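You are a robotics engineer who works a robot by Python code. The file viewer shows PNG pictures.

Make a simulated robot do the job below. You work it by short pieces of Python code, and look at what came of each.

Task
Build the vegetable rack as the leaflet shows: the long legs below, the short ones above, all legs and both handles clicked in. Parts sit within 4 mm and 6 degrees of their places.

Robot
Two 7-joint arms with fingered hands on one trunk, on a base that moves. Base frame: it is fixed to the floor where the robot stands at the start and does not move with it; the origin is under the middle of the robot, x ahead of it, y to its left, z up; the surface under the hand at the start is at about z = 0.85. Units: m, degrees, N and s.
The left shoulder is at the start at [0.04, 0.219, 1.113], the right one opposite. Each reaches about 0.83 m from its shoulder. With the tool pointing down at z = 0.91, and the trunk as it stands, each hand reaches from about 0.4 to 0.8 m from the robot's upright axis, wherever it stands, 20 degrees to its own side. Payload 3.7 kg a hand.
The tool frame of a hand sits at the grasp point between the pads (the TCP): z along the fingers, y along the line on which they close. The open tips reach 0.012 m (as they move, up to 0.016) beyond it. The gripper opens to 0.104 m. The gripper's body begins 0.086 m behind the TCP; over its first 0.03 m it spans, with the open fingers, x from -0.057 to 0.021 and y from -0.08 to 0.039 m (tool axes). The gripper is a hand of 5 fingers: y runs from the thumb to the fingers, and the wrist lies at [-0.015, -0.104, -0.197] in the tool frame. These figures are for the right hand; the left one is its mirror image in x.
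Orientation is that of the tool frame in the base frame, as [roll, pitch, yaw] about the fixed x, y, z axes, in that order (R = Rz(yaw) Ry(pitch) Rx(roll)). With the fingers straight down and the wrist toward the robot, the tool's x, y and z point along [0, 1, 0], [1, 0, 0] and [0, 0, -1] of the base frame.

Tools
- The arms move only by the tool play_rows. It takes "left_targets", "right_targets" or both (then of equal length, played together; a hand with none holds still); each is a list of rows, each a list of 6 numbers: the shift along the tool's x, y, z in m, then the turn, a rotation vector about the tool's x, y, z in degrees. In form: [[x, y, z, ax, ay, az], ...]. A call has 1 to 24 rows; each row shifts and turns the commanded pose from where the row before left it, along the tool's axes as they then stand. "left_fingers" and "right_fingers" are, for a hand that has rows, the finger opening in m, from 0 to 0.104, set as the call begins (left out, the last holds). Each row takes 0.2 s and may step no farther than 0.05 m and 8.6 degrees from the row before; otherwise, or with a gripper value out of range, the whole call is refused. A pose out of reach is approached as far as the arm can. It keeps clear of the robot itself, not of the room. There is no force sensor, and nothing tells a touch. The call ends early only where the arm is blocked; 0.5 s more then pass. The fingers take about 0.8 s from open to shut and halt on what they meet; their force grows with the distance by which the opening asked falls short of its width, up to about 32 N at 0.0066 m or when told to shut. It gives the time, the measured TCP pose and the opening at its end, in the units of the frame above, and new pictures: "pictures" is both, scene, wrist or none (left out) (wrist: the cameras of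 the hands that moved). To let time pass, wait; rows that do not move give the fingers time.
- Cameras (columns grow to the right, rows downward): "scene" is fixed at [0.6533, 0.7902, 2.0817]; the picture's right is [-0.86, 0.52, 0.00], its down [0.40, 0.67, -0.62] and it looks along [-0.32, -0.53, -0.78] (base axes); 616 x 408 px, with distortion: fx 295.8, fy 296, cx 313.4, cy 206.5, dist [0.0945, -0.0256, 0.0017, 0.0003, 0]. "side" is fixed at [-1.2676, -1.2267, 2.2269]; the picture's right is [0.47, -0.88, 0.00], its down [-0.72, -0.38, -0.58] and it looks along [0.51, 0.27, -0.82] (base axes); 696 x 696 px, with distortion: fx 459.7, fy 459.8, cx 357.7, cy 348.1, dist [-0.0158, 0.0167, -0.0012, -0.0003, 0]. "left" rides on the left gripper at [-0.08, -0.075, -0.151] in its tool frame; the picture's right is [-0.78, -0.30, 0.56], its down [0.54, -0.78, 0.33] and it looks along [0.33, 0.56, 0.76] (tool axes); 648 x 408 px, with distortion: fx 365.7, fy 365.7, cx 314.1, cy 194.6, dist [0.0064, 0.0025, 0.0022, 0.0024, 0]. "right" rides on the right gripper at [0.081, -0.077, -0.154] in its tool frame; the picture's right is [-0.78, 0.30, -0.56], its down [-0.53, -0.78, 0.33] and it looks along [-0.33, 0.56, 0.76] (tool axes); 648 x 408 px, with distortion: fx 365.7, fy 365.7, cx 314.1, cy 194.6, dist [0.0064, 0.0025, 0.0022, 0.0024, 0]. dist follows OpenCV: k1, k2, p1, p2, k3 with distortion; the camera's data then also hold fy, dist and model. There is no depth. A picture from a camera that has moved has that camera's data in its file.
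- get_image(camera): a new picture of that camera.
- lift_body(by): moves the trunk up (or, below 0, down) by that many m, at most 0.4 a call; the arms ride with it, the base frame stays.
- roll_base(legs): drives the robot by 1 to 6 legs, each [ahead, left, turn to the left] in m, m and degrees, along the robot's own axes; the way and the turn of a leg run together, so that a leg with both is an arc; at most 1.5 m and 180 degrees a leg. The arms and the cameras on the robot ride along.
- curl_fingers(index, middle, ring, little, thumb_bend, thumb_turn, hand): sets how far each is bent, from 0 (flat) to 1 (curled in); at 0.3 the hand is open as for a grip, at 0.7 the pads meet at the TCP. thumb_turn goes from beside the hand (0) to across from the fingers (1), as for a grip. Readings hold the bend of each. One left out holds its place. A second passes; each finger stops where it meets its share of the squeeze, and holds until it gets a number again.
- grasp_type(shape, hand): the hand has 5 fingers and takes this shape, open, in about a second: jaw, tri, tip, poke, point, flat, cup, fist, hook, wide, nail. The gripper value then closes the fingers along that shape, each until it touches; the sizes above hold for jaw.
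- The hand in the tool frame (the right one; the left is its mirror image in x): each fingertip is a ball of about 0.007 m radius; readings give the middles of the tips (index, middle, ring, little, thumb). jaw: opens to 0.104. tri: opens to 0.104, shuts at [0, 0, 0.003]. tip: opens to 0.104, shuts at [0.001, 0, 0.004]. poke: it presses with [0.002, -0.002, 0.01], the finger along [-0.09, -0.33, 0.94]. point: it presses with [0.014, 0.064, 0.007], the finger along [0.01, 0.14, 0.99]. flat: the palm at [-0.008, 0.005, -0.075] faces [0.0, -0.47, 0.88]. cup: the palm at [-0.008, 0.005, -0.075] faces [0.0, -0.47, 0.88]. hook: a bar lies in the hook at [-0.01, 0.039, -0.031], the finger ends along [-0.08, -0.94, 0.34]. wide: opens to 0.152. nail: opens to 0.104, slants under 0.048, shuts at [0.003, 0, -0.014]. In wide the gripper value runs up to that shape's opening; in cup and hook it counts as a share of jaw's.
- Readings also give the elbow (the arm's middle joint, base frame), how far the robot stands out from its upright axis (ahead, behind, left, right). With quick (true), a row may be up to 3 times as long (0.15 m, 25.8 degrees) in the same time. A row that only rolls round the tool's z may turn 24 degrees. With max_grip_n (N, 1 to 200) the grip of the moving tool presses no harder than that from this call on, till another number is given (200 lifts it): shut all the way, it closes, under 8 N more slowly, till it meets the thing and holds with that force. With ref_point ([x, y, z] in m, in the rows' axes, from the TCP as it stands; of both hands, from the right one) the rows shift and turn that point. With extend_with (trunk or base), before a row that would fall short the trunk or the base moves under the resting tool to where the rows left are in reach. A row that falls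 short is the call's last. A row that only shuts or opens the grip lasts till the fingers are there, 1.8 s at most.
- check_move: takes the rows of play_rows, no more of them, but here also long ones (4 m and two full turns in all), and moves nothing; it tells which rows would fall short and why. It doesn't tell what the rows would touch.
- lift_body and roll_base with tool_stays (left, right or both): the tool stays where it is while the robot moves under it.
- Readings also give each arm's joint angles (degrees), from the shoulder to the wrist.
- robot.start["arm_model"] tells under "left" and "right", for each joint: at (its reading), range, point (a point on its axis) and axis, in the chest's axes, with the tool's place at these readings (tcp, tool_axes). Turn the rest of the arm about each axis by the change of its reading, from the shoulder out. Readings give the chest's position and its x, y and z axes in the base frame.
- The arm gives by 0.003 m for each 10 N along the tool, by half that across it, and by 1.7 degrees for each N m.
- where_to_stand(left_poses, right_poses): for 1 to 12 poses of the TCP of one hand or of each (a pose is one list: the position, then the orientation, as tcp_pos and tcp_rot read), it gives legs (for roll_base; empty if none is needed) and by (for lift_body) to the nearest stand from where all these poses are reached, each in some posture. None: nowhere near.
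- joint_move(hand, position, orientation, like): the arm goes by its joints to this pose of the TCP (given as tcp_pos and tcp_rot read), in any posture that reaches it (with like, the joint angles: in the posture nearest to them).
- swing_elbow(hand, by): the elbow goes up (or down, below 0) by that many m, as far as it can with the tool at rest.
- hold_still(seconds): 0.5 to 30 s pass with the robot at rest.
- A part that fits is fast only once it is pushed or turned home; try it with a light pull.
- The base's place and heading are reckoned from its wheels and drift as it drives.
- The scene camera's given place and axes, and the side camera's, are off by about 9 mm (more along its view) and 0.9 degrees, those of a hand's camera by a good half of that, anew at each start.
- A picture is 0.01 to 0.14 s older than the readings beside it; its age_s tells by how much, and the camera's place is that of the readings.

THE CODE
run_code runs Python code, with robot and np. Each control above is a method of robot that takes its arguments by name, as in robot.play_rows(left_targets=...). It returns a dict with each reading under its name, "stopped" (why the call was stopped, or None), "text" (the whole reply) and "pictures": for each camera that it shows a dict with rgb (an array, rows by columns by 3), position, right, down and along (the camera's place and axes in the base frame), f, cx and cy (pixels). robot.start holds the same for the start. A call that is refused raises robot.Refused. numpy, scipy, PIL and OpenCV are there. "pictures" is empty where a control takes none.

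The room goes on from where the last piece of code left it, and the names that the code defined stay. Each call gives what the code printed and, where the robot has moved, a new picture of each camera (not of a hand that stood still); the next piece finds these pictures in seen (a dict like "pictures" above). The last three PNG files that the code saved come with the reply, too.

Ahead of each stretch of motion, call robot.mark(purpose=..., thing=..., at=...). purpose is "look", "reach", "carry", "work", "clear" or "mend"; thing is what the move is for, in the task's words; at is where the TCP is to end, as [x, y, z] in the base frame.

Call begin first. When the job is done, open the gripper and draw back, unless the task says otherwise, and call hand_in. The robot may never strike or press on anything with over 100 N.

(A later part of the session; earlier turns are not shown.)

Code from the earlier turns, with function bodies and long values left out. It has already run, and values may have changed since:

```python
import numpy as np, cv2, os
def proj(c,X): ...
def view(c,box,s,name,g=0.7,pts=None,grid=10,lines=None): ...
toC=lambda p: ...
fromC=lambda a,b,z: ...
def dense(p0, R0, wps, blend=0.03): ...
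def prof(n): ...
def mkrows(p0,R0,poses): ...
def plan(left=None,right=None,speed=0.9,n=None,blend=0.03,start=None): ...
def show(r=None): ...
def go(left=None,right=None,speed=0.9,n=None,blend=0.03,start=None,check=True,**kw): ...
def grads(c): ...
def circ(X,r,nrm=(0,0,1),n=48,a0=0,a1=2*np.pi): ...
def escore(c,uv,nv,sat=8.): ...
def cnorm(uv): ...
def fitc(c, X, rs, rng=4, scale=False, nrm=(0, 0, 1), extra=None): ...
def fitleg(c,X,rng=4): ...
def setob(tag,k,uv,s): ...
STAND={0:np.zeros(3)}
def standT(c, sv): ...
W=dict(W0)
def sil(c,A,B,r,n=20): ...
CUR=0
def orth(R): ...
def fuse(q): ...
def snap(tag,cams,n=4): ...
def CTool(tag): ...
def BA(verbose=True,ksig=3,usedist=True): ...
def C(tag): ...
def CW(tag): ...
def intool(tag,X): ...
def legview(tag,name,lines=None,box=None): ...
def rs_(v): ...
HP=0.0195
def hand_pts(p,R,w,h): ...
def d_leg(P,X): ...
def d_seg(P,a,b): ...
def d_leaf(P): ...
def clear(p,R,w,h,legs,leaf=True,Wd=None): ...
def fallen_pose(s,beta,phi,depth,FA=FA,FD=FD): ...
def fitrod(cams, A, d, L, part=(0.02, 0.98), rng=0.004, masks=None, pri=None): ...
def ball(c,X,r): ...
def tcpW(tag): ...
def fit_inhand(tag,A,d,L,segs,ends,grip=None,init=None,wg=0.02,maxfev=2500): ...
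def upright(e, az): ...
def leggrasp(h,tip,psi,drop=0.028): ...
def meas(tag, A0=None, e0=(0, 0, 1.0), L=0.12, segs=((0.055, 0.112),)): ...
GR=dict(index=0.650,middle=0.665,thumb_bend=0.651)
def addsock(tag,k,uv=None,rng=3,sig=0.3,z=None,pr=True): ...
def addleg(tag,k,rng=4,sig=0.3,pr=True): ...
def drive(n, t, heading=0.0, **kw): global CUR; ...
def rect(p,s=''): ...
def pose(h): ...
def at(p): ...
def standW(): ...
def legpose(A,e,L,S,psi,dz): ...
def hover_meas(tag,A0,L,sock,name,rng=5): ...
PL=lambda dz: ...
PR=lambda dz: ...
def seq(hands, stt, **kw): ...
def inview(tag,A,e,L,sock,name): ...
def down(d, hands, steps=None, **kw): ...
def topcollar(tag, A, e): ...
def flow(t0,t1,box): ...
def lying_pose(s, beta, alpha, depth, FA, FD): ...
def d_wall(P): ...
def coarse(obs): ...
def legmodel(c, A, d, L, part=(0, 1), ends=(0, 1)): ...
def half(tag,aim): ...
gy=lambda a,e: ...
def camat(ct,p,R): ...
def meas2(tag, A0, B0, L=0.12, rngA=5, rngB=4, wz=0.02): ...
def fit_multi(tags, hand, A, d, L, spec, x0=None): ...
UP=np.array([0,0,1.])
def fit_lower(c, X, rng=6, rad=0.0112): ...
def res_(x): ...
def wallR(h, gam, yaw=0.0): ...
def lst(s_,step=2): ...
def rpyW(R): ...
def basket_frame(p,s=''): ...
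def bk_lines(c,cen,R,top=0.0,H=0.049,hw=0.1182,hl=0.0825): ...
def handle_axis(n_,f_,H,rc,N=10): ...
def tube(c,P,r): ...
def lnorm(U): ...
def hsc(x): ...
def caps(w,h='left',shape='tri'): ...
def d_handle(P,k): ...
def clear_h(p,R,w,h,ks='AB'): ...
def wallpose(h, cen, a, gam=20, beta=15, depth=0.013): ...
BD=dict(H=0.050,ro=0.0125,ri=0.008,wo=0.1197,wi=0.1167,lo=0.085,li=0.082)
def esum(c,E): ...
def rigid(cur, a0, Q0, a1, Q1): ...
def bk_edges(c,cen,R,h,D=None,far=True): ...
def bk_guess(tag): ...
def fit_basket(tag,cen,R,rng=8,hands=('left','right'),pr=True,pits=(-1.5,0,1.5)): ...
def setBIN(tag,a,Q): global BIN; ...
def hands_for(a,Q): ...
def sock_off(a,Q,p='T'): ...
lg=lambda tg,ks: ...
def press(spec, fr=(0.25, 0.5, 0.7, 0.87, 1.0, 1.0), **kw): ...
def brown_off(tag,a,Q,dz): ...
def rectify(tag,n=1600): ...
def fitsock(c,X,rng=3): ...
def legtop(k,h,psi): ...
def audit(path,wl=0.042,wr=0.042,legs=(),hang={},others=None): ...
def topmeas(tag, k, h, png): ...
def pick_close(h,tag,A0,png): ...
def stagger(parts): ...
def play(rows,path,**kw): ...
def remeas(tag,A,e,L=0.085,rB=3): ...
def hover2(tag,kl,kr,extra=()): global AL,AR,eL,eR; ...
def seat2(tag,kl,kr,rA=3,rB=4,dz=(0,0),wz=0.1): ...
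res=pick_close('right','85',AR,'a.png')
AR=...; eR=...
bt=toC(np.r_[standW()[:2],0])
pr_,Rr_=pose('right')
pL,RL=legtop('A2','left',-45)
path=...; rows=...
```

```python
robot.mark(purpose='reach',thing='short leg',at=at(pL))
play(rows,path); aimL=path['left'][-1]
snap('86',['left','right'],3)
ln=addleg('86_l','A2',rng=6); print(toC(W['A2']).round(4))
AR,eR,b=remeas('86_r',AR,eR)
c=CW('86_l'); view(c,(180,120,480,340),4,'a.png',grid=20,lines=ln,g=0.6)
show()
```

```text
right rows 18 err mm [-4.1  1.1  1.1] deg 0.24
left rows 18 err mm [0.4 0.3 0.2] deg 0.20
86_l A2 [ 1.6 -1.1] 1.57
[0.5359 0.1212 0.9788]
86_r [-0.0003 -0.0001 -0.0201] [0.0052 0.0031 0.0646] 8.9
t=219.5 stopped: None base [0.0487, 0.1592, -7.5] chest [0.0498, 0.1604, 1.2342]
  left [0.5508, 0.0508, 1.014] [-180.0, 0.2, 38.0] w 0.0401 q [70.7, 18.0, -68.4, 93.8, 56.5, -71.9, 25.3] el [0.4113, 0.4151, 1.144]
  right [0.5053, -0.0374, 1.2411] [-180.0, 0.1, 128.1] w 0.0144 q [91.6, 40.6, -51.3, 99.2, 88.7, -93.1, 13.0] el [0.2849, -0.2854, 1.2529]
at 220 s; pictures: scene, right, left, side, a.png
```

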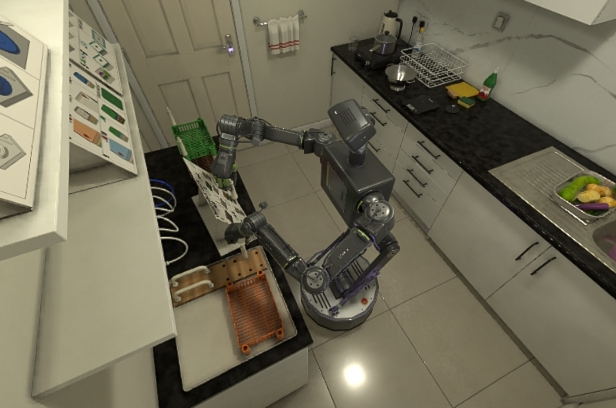

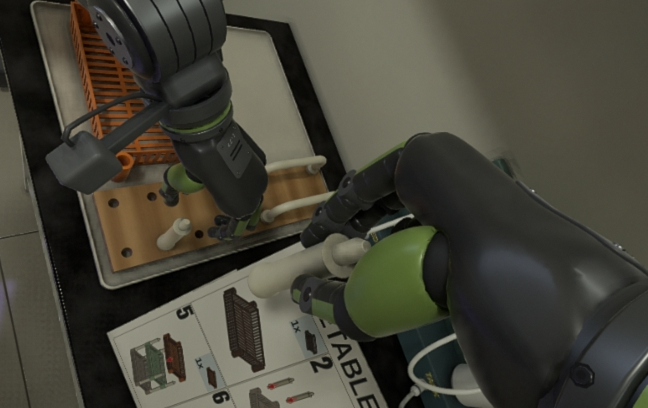

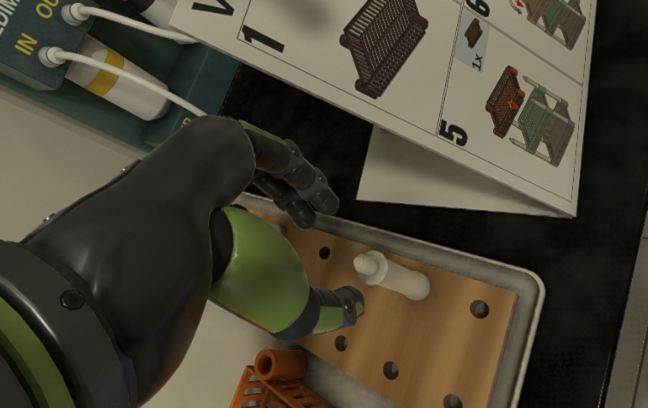

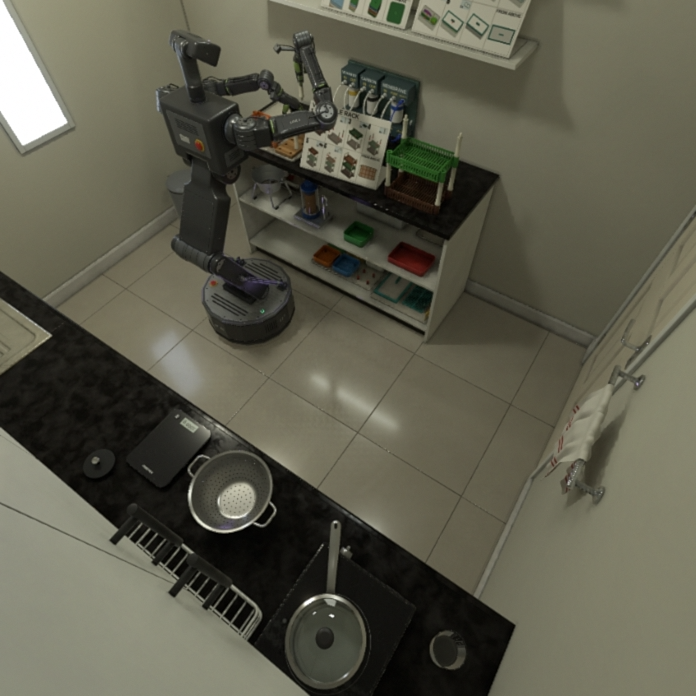

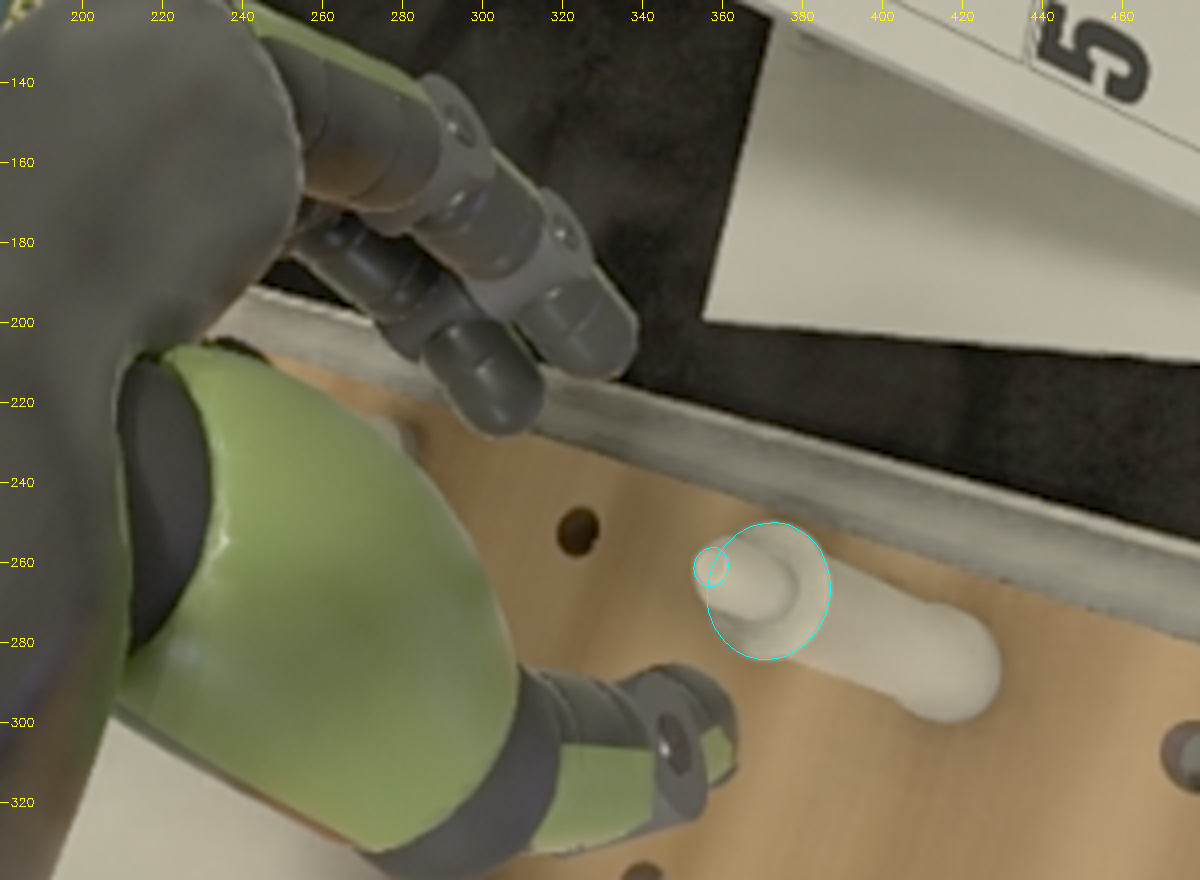

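```python
AR,eR=res
BA(ksig=5,verbose=False); pL,RL=legtop('A2','left',-45)
robot.mark(purpose='reach',thing='short leg',at=at(pL))
go(left=[(pL,RL)],speed=0.5,start={'left':half('86_l',aimL)})
snap('87',['left'],3); AL,eL=topmeas('87_l','A2','left','a.png')
```

```text
left rows 5 err mm [ 0.6  1.  -1.5] deg 0.20
87_l A2 [-0.   1.4] 0.83
87_l model [ 0.0009  0.0008 -0.0221] seen [ 0.001  -0.0001 -0.0222] [0.002  0.0002 0.0628] 10.9
at 221 s; pictures: scene, left, side, a.png
```

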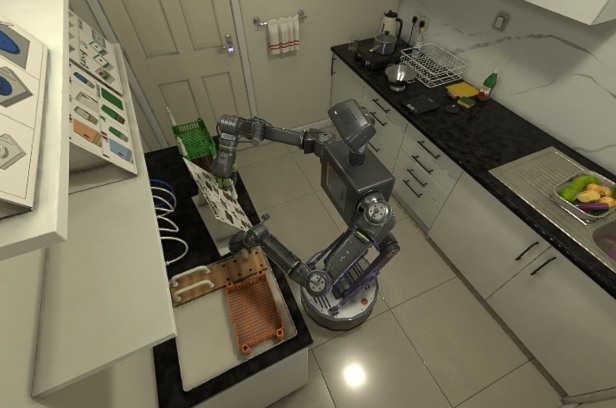

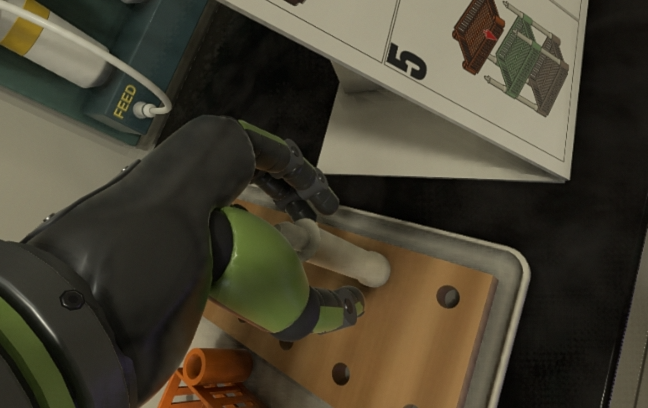

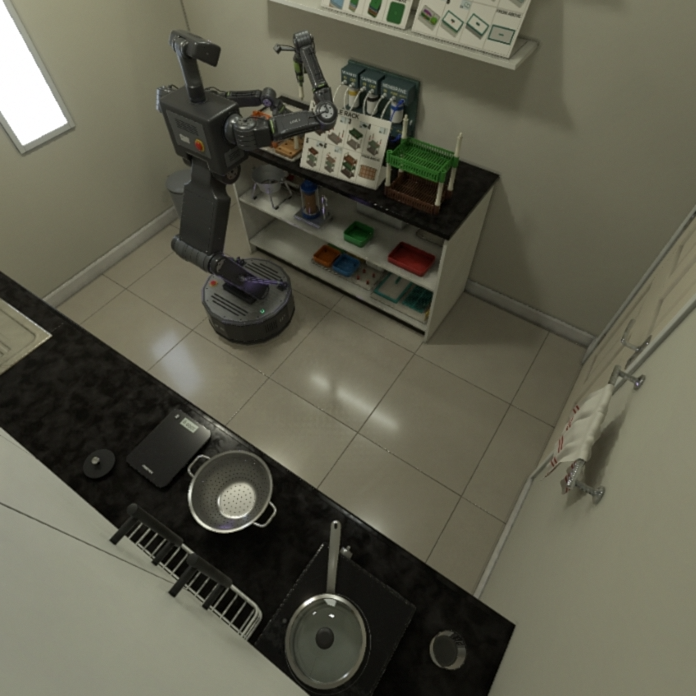

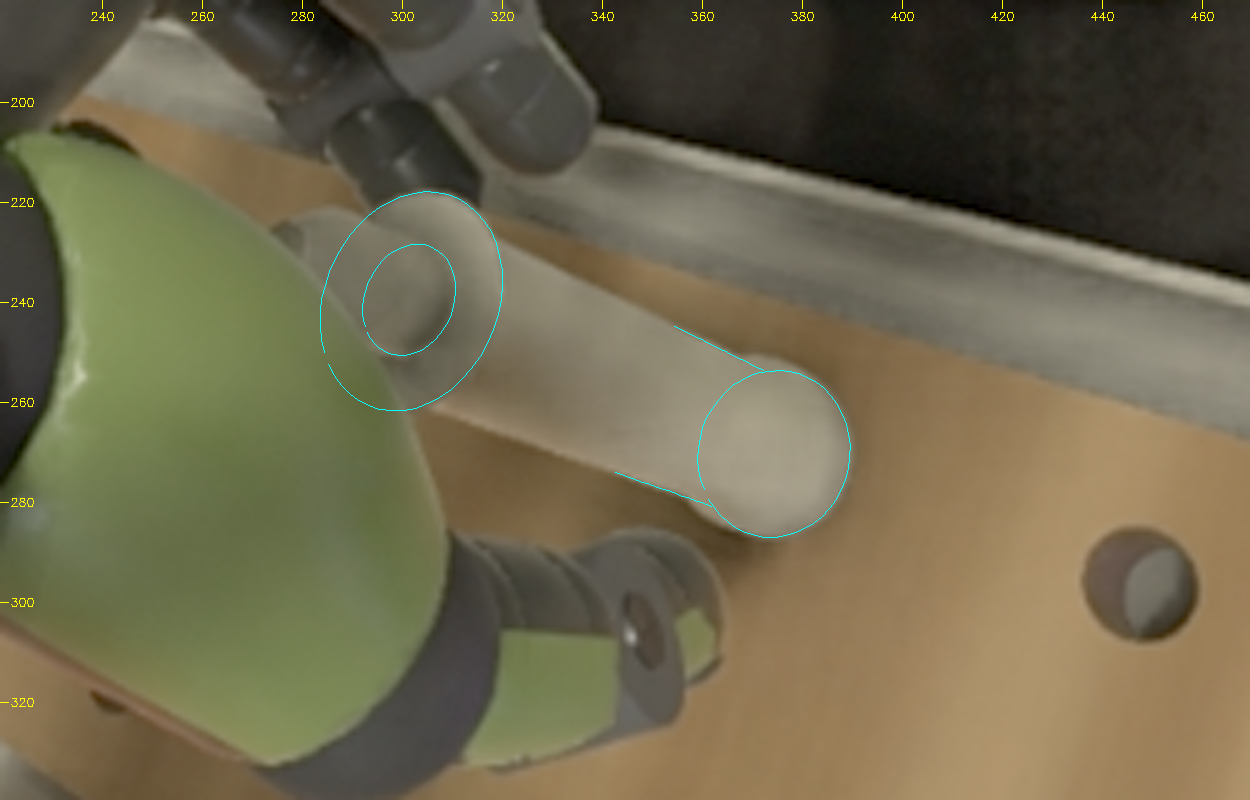

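```python
resL=pick_close('left','88',AL,'a.png'); print(resL)
if resL: AL,eL=resL
show()
```

```text
[[-0.0039, 0.0142, 0.0041], [0.011, 0.0138, 0.0057], [0.0256, -0.0077, -0.0549], [0.0374, -0.0083, -0.0621], [0.0003, -0.0137, 0.0047]]
closed [ 0.003   0.0003 -0.0223] [0.0011 0.0002 0.0627] 9.5
left moved mm [-1.9 -0.4 28.6] z 0.9671 [[-0.0044, 0.0148, 0.0042], [0.0118, 0.0139, 0.005]] [0.0003, -0.0137, 0.0047] 0.0139
lifted [ 0.0034  0.     -0.0223] [0.0002 0.0013 0.0627] 10.4
(array([ 0.0034,  0.    , -0.0223]), array([-0.0375,  0.0153,  0.9992]))
t=223.8 stopped: None base [0.0487, 0.1592, -7.5] chest [0.0497, 0.1602, 1.2341]
  left [0.5478, 0.0515, 0.9671] [-180.0, 0.1, 38.0] w 0.0139 q [65.4, 18.2, -70.2, 93.2, 51.8, -67.8, 24.9] el [0.4041, 0.418, 1.1108]
  right [0.5054, -0.0378, 1.241] [-180.0, 0.1, 128.1] w 0.0144 q [91.6, 40.6, -51.3, 99.1, 88.6, -93.0, 13.0] el [0.2849, -0.2854, 1.2529]
at 224 s; pictures: scene, left, side, a.png
```

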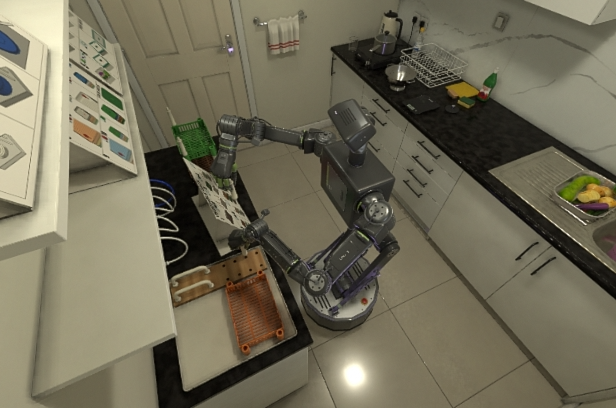

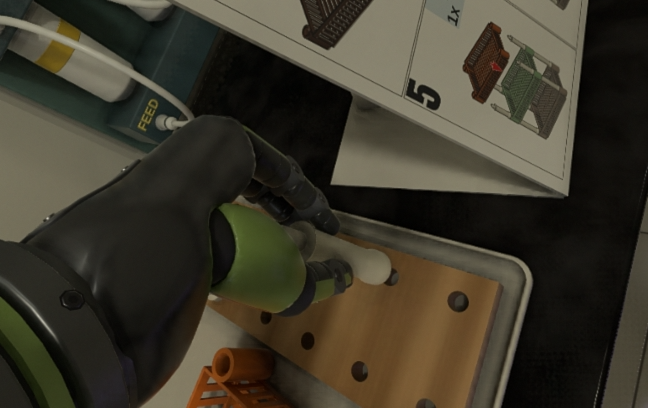

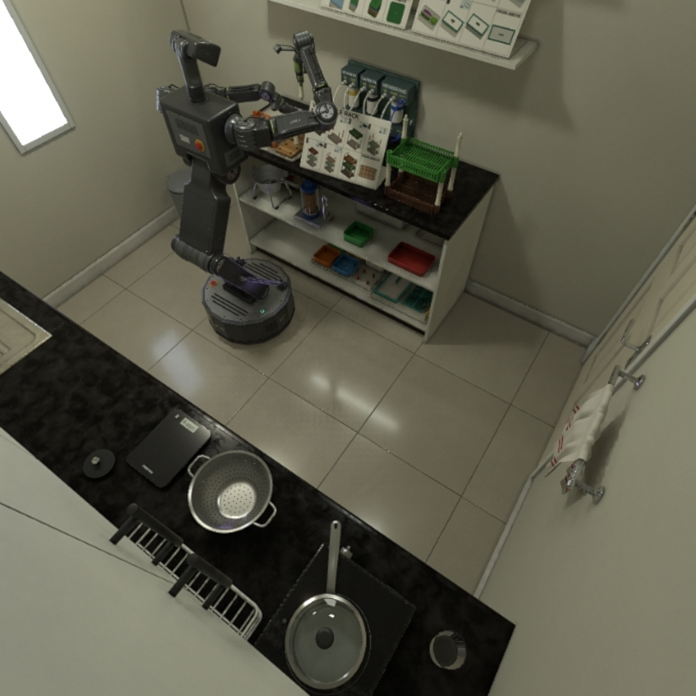

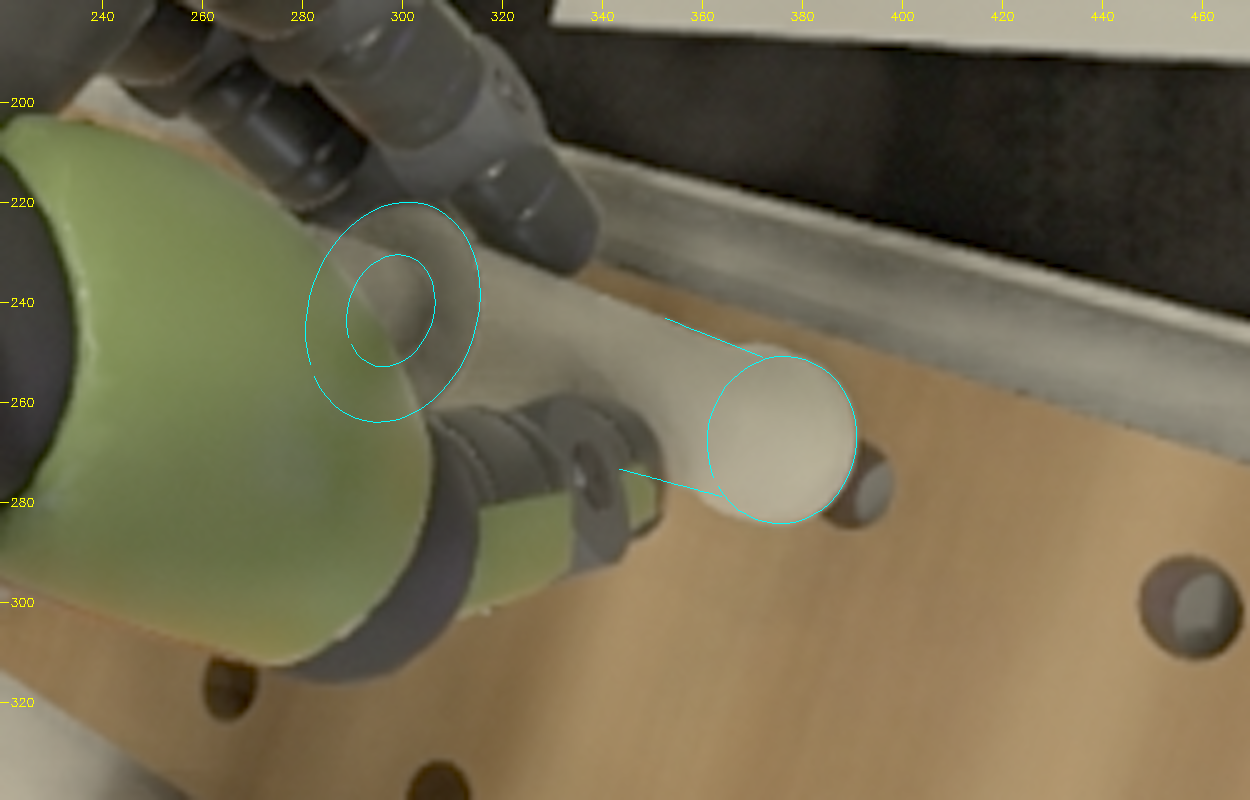

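```python
pl_,Rl_=pose('left'); RcL=upright(eL,-45-6.4)
rows,path=plan(left=[(pl_+[0,0,0.06],Rl_),(fromC(0.515,0.24,1.15),Rl_),(fromC(0.505,bt[1]+0.13,1.24),RcL)],speed=0.8)
audit(path,wl=0.015,wr=0.015,hang={'left':0.08,'right':0.08})
robot.mark(purpose='carry',thing='short legs',at=at(legpose(AL,eL,0.085,W['gnl2'],-45,0.05)[0]))
play(rows,path)
drive(0.025,-0.59)
snap('89',['left','right'],3)
for tg,png in(('89_l','a.png'),('89_r','b.png')):
    c=CW(tg); view(c,(0,0,648,408),2,png,grid=50,pts={k:W[k] for k in('gnl2','gnr2','gfl2','gfr2','Sfl','Sfr','Tnl','Tnr')},g=0.6)
show()
```

```text
0 hands  87 | left [0.532 0.121 0.98 ] leaf 39i leaf 39
 1 hands  84 | left [0.532 0.122 1.008] leaf 37i leaf 37
 2 hands  79 | left [0.531 0.134 1.039] leaf 50i leaf 50
 3 hands  91 | left [0.527 0.158 1.066] leaf 78i leaf 78
 4 hands 113 | left [0.523 0.184 1.092] leaf 107i leaf 107
 5 hands 128 | left [0.519 0.209 1.118] leaf 136i leaf 136
 6 hands 139 | left [0.516 0.234 1.146] leaf 168i leaf 168
 7 hands 152 | left [0.512 0.256 1.175] leaf 199i leaf 199
 8 hands 168 | left [0.509 0.275 1.206] leaf 230i leaf 230
 9 hands 182 | left [0.506 0.29  1.229] leaf 249leg leaf 249
10 hands 188 | left [0.505 0.297 1.24 ] leaf 257leg leaf 257
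left rows 11 err mm [ 1.  -3.9 -2.3] deg 0.15
drove [ 0.004 -0.757] 0.5 now [ 0.026 -0.59   0.   ] -6.6 None
Traceback (most recent call last):
  File "code142", line 10, in <module>
    c=CW(tg); view(c,(0,0,648,408),2,png,grid=50,pts={k:W[k] for k in('gnl2','gnr2','gfl2','gfr2','Sfl','Sfr','Tnl','Tnr')},g=0.6)
              ~~~~^^^^^^^^^^^^^^^^^^^^^^^^^^^^^^^^^^^^^^^^^^^^^^^^^^^^^^^^^^^^^^^^^^^^^^^^^^^^^^^^^^^^^^^^^^^^^^^^^^^^^^^^^^^^^^^^
  File "code3", line 37, in view
    for p in pts: cv2.circle(im,f(p),2,(255,0,0),-1)
                                ~^^^
  File "code3", line 30, in <lambda>
    f=lambda p:(int(round((p[0]-x0+0.5)*s-0.5)),int(round((p[1]-y0+0.5)*s-0.5)))
                           ~~~~^~~
TypeError: unsupported operand type(s) for -: 'str' and 'int'
at 232 s; pictures: scene, right, left, side
```

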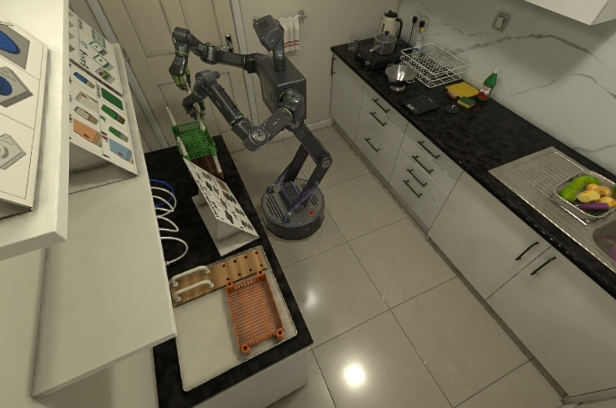

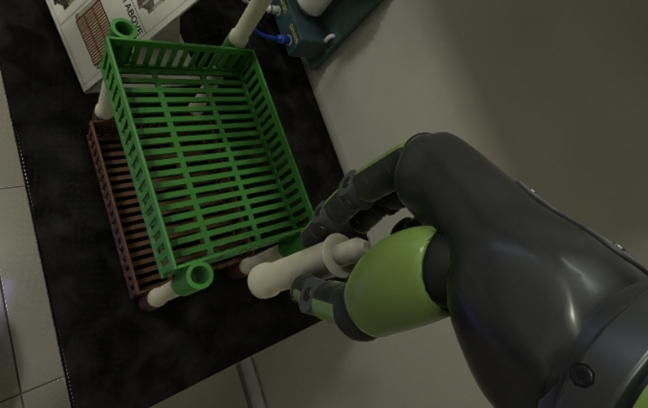

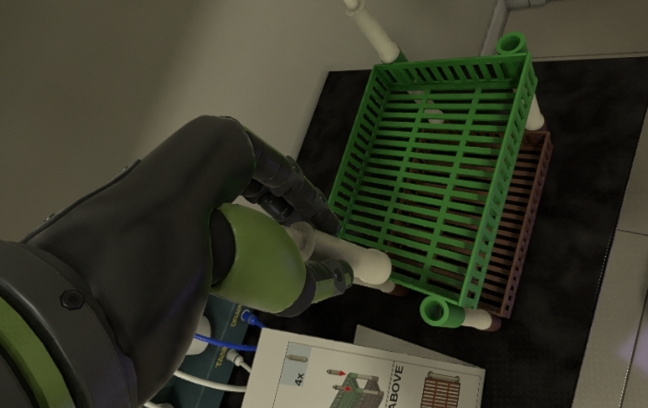

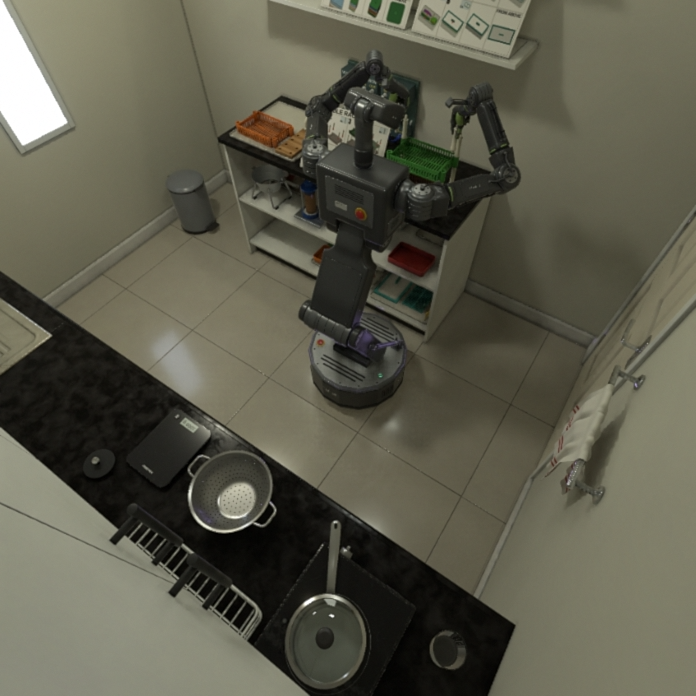

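```python
coarse([('89_l','gnl2',(434,310)),('89_l','gnr2',(511,42)),('89_r','gnl2',(123,28)),('89_r','gnr2',(199,275))])
L_={}
for tg in('89_l','89_r'):
    L_[tg]=[]
    for k in('gnl2','gnr2'): L_[tg]+=addsock(tg,k,rng=4)
BA(ksig=5); print(STAND[CUR],toC(np.r_[standW()[:2],0]),standW()[2])
for k in('gnl2','gnr2'): print(k,toC(W[k]).round(4))
AL_,eL_,a=remeas('89_l',AL,eL); AR_,eR_,b=remeas('89_r',AR,eR)
view(CTool('89_l'),(260,190,500,350),5,'a.png',grid=20,lines=a+L_['89_l'],g=0.6); view(CTool('89_r'),(150,190,390,350),5,'b.png',grid=20,lines=b+L_['89_r'],g=0.6)
```

```text
stand [ 0.0033 -0.005   0.005 ] 0.28 rms 0.6
89_l gnl2 [-1.2  0.7] 2.16
89_l gnr2 [-1.7  0.4] 1.56
89_r gnl2 [0.2 0.6] 1.99
89_r gnr2 [0.2 0.2] 2.03
left [ -5.1   4.6 -16.2] [-0.17 -0.51 -0.22] +- [0.3 0.3 0.4] [0.05 0.05 0.06]
right [ -2.   -0.9 -13.2] [0.17 0.27 0.19] +- [0.4 0.4 0.4] [0.06 0.06 0.06]
0_r 3 rms 0.46 worst br_nl [-0.8 -0.8] pose noise [ 0. -0.  0.] [-0.01 -0.    0.01]
89_l 2 rms 0.10 worst gnr2 [0.1 0.1] pose noise [-0.2 -0.2 -0.2] [-0.    0.03 -0.04]
89_r 2 rms 0.06 worst gnr2 [ 0.1 -0. ] pose noise [0.2 0.2 0.2] [ 0.04 -0.04  0.03]
[ 0.0027 -0.0046  0.0036] [ 0.0291 -0.5944  0.    ] -6.395515035505533
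gnl2 [ 0.5075 -0.4422  1.0703]
gnr2 [ 0.5098 -0.7043  1.0704]
89_l [ 0.0036 -0.0002 -0.0223] [-0.0003  0.0014  0.0626] 12.2
89_r [-0.0003 -0.0003 -0.0205] [ 0.0001 -0.0008  0.0645] 13.8
at 232 s; pictures: a.png, b.png
```

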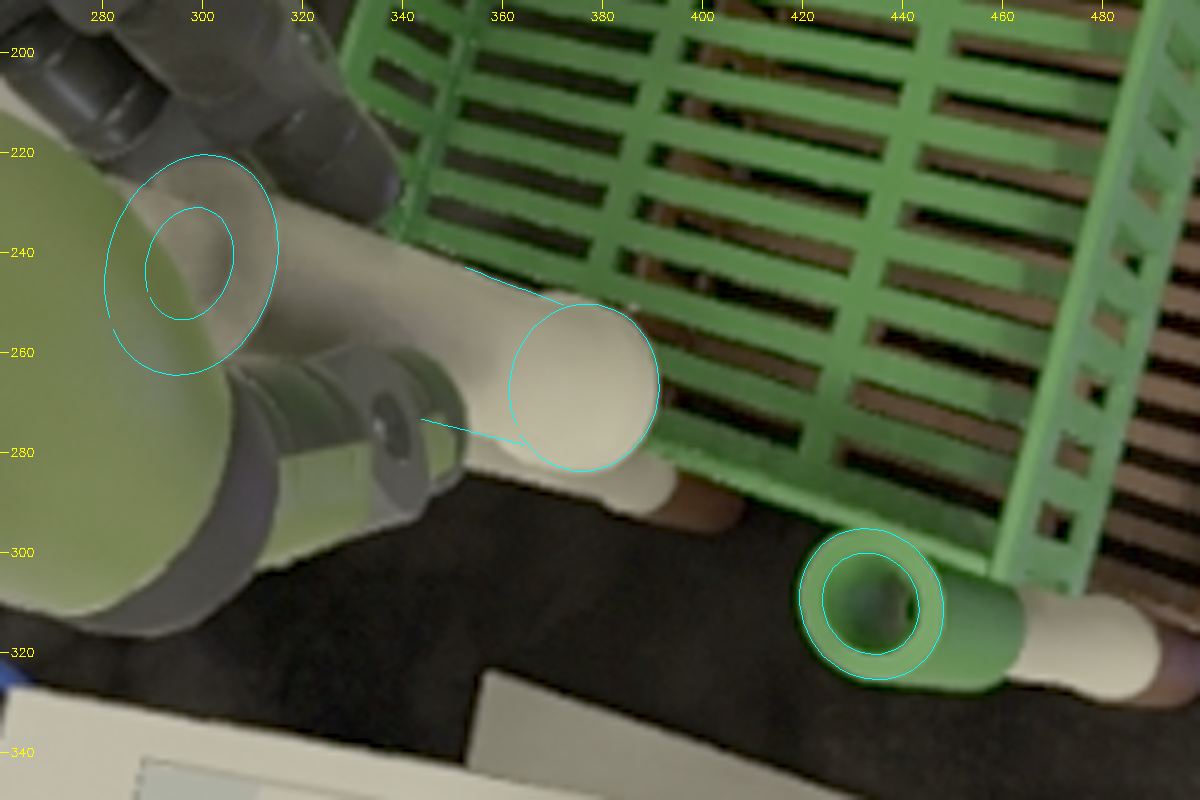

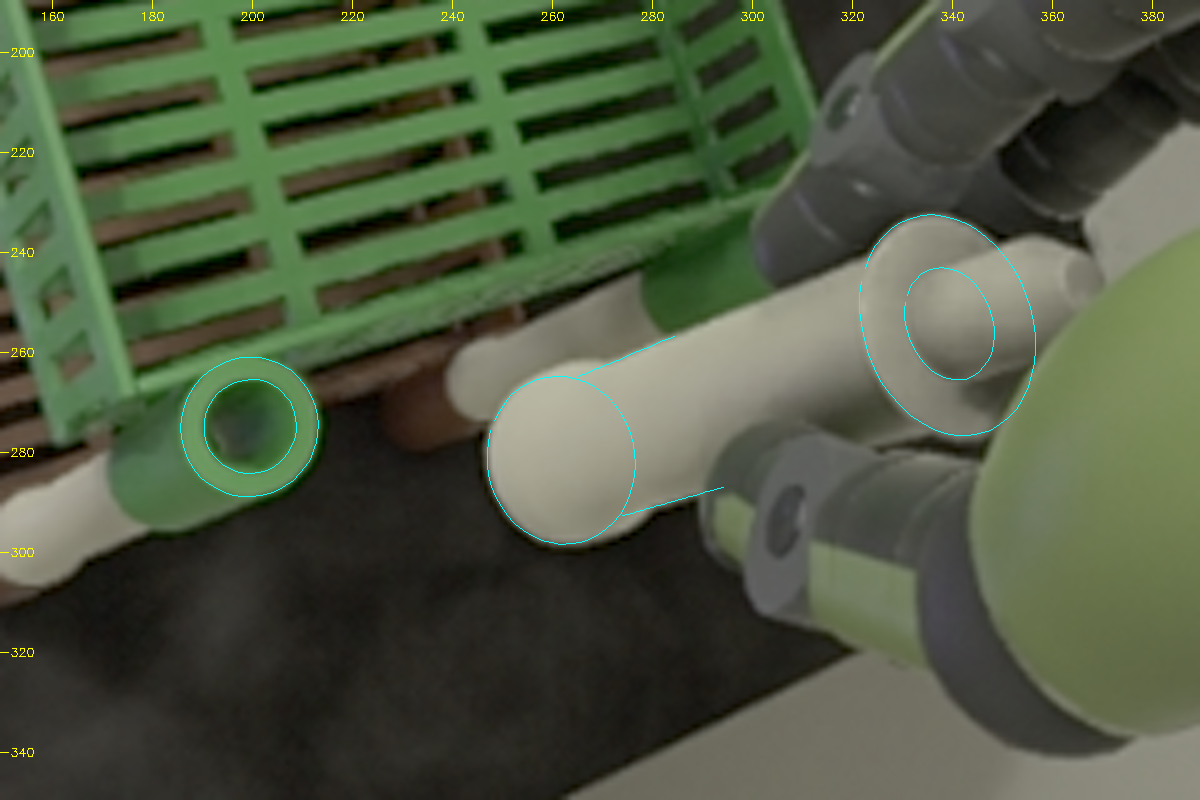

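```python
AL,eL,AR,eR=AL_,eL_,AR_,eR_
aims={'left':legpose(AL,eL,0.085,W['gnl2'],-45,0.05),'right':legpose(AR,eR,0.085,W['gnr2'],45,0.05)}
W['Sfl']=W['gfl2']+UP*(0.085+HP); W['Sfr']=W['gnr2']+(W['gfl2']-W['gnl2'])+UP*(0.085+HP)
for h in aims: print(h,clear(*legpose(*((AL,eL) if h=='left' else (AR,eR)),0.085,W['gnl2' if h=='left' else 'gnr2'],-45 if h=='left' else 45,-0.01),0.042,h,['Sfl','Sfr']))
robot.mark(purpose='carry',thing='short legs',at=at(aims['left'][0]))
go(left=[aims['left']],right=[aims['right']],speed=0.5,start={'left':tcpW('89_l'),'right':tcpW('89_r')})
hover2('90','gnl2','gnr2',extra=(('_l','gnr2'),) if False else ())
```

```text
left {'Sfl': '67l', 'Sfr': '226i', 'leaf': '118l'}
right {'Sfl': '228i', 'Sfr': '66l', 'leaf': '313i'}
left rows 4 err mm [-0.5  0.5 -0.4] deg 0.26
right rows 4 err mm [-2.1 -3.1  0.7] deg 0.35
90_l gnl2 [1.1 1.3] 1.92
90_r gnr2 [-0.8 -0.2] 1.95
90_l [ 0.0036 -0.0002 -0.0224] [-0.0003  0.001   0.0625] 12.5
90_r [-0.0003 -0.0004 -0.0208] [ 0.0002 -0.0009  0.0642] 14.2
90_l collar - socket [ 0.1 -0.6 49.3] axis [-0.002  0.004 -1.   ]
90_r collar - socket [-0.7 -3.1 51.1] axis [ 0.004  0.001 -1.   ]
at 233 s; pictures: scene, right, left, side, a.png, b.png
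```

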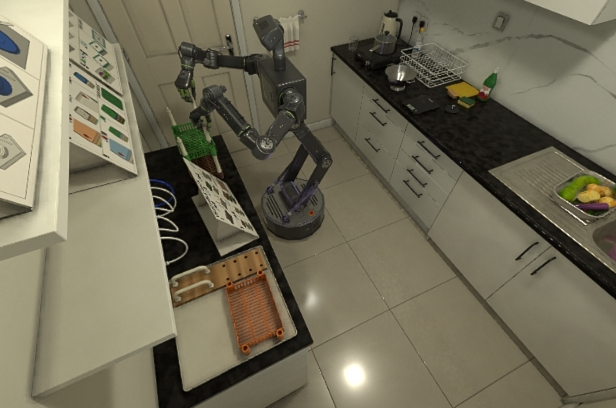

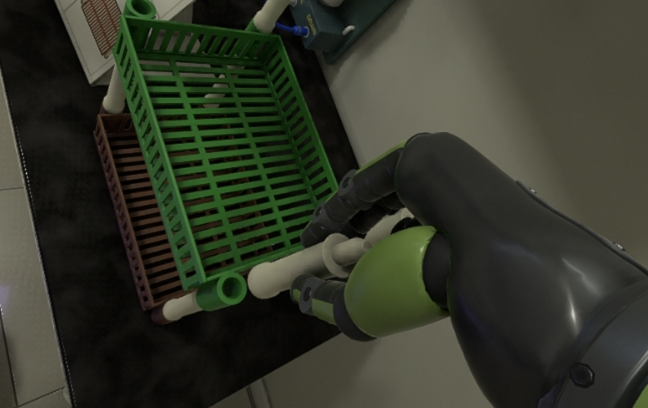

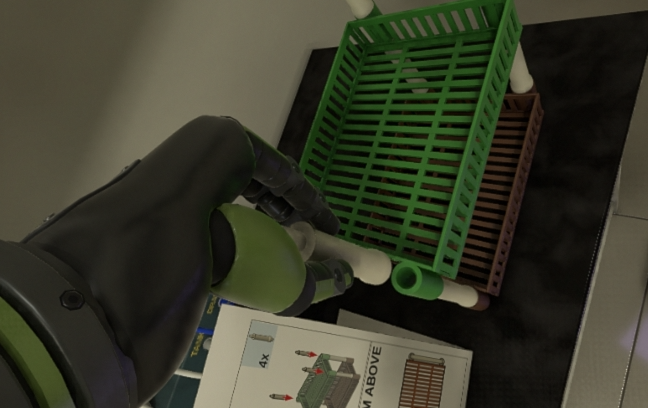

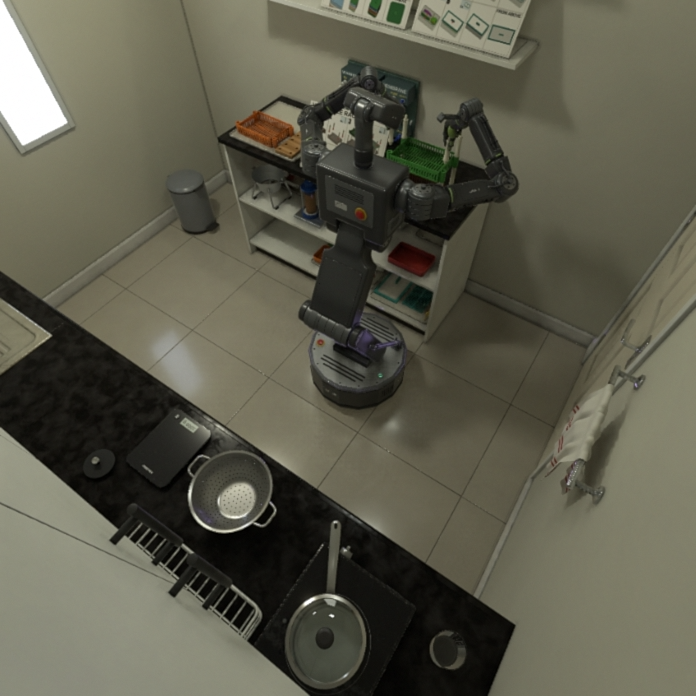

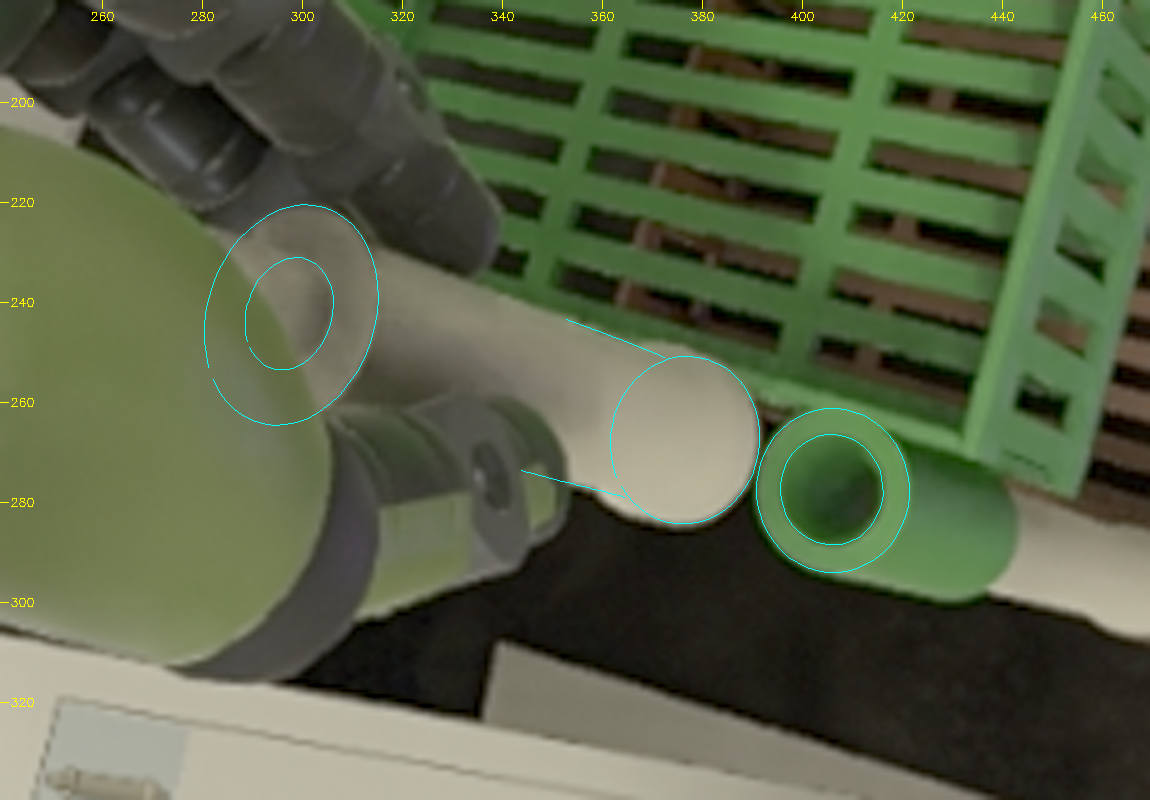

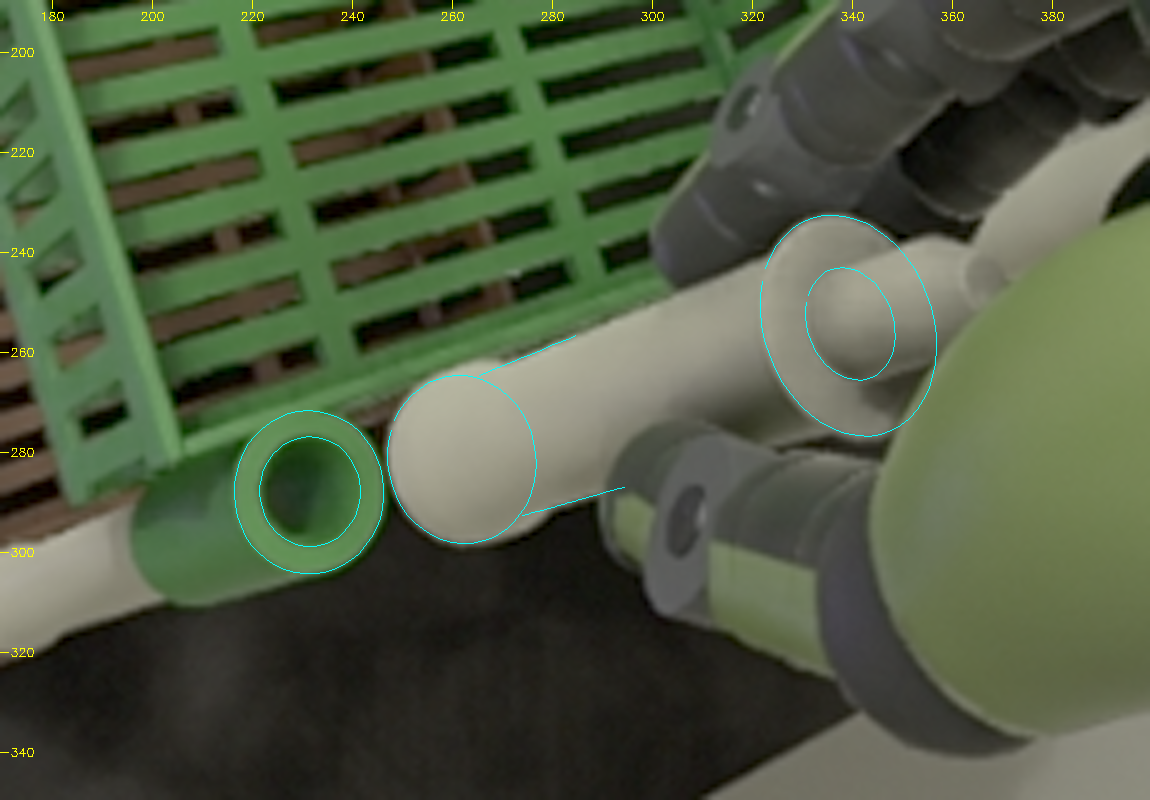

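```python
LP=lambda dz:{'left':legpose(AL,eL,0.085,W['gnl2'],-45,dz),'right':legpose(AR,eR,0.085,W['gnr2'],45,dz)}
stt={'left':half('90_l',aims['left']),'right':half('90_r',aims['right'])}
robot.mark(purpose='carry',thing='short legs',at=at(LP(0)['left'][0]))
seq({h:[LP(d)[h] for d in(0.042,0.031,0.023,0.020)] for h in('left','right')},stt); aims=LP(0.020)
snap('91',['left','right'],2)
for tg,A,e,k in(('91_l',AL,eL,'gnl2'),('91_r',AR,eR,'gnr2')):
    p,R=tcpW(tg); print(tg,'collar - socket',((toC(p+R@(A+e*0.085))-toC(W[k]))*1000).round(1),'axis',toC(R@e).round(3))
view(CW('91_l'),(280,190,470,330),6,'a.png',grid=20,lines=[proj(CW('91_l'),circ(W['gnl2']-UP*z,0.0125)) for z in(0,BD['H'])],g=0.6)
view(CW('91_r'),(170,200,360,340),6,'b.png',grid=20,lines=[proj(CW('91_r'),circ(W['gnr2']-UP*z,0.0125)) for z in(0,BD['H'])],g=0.6)
```

```text
left short of the aim, mm [ 1.1 -0.  -0.8] deg 0.17 [[-0.0044, 0.0148, 0.0042], [0.0107, 0.0147, 0.005]] [0.001, -0.0129, 0.0038]
right short of the aim, mm [-1.1 -2.3 -0.6] deg 0.18 [[0.005, 0.0139, 0.0034], [-0.0113, 0.0129, 0.0037]] [-0.0007, -0.0157, 0.0029]
91_l collar - socket [ 0.1 -0.2 19.2] axis [ 0.001  0.002 -1.   ]
91_r collar - socket [-0.  -1.6 19.3] axis [ 0.002  0.001 -1.   ]
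at 235 s; pictures: scene, right, left, side, a.png, b.png
```

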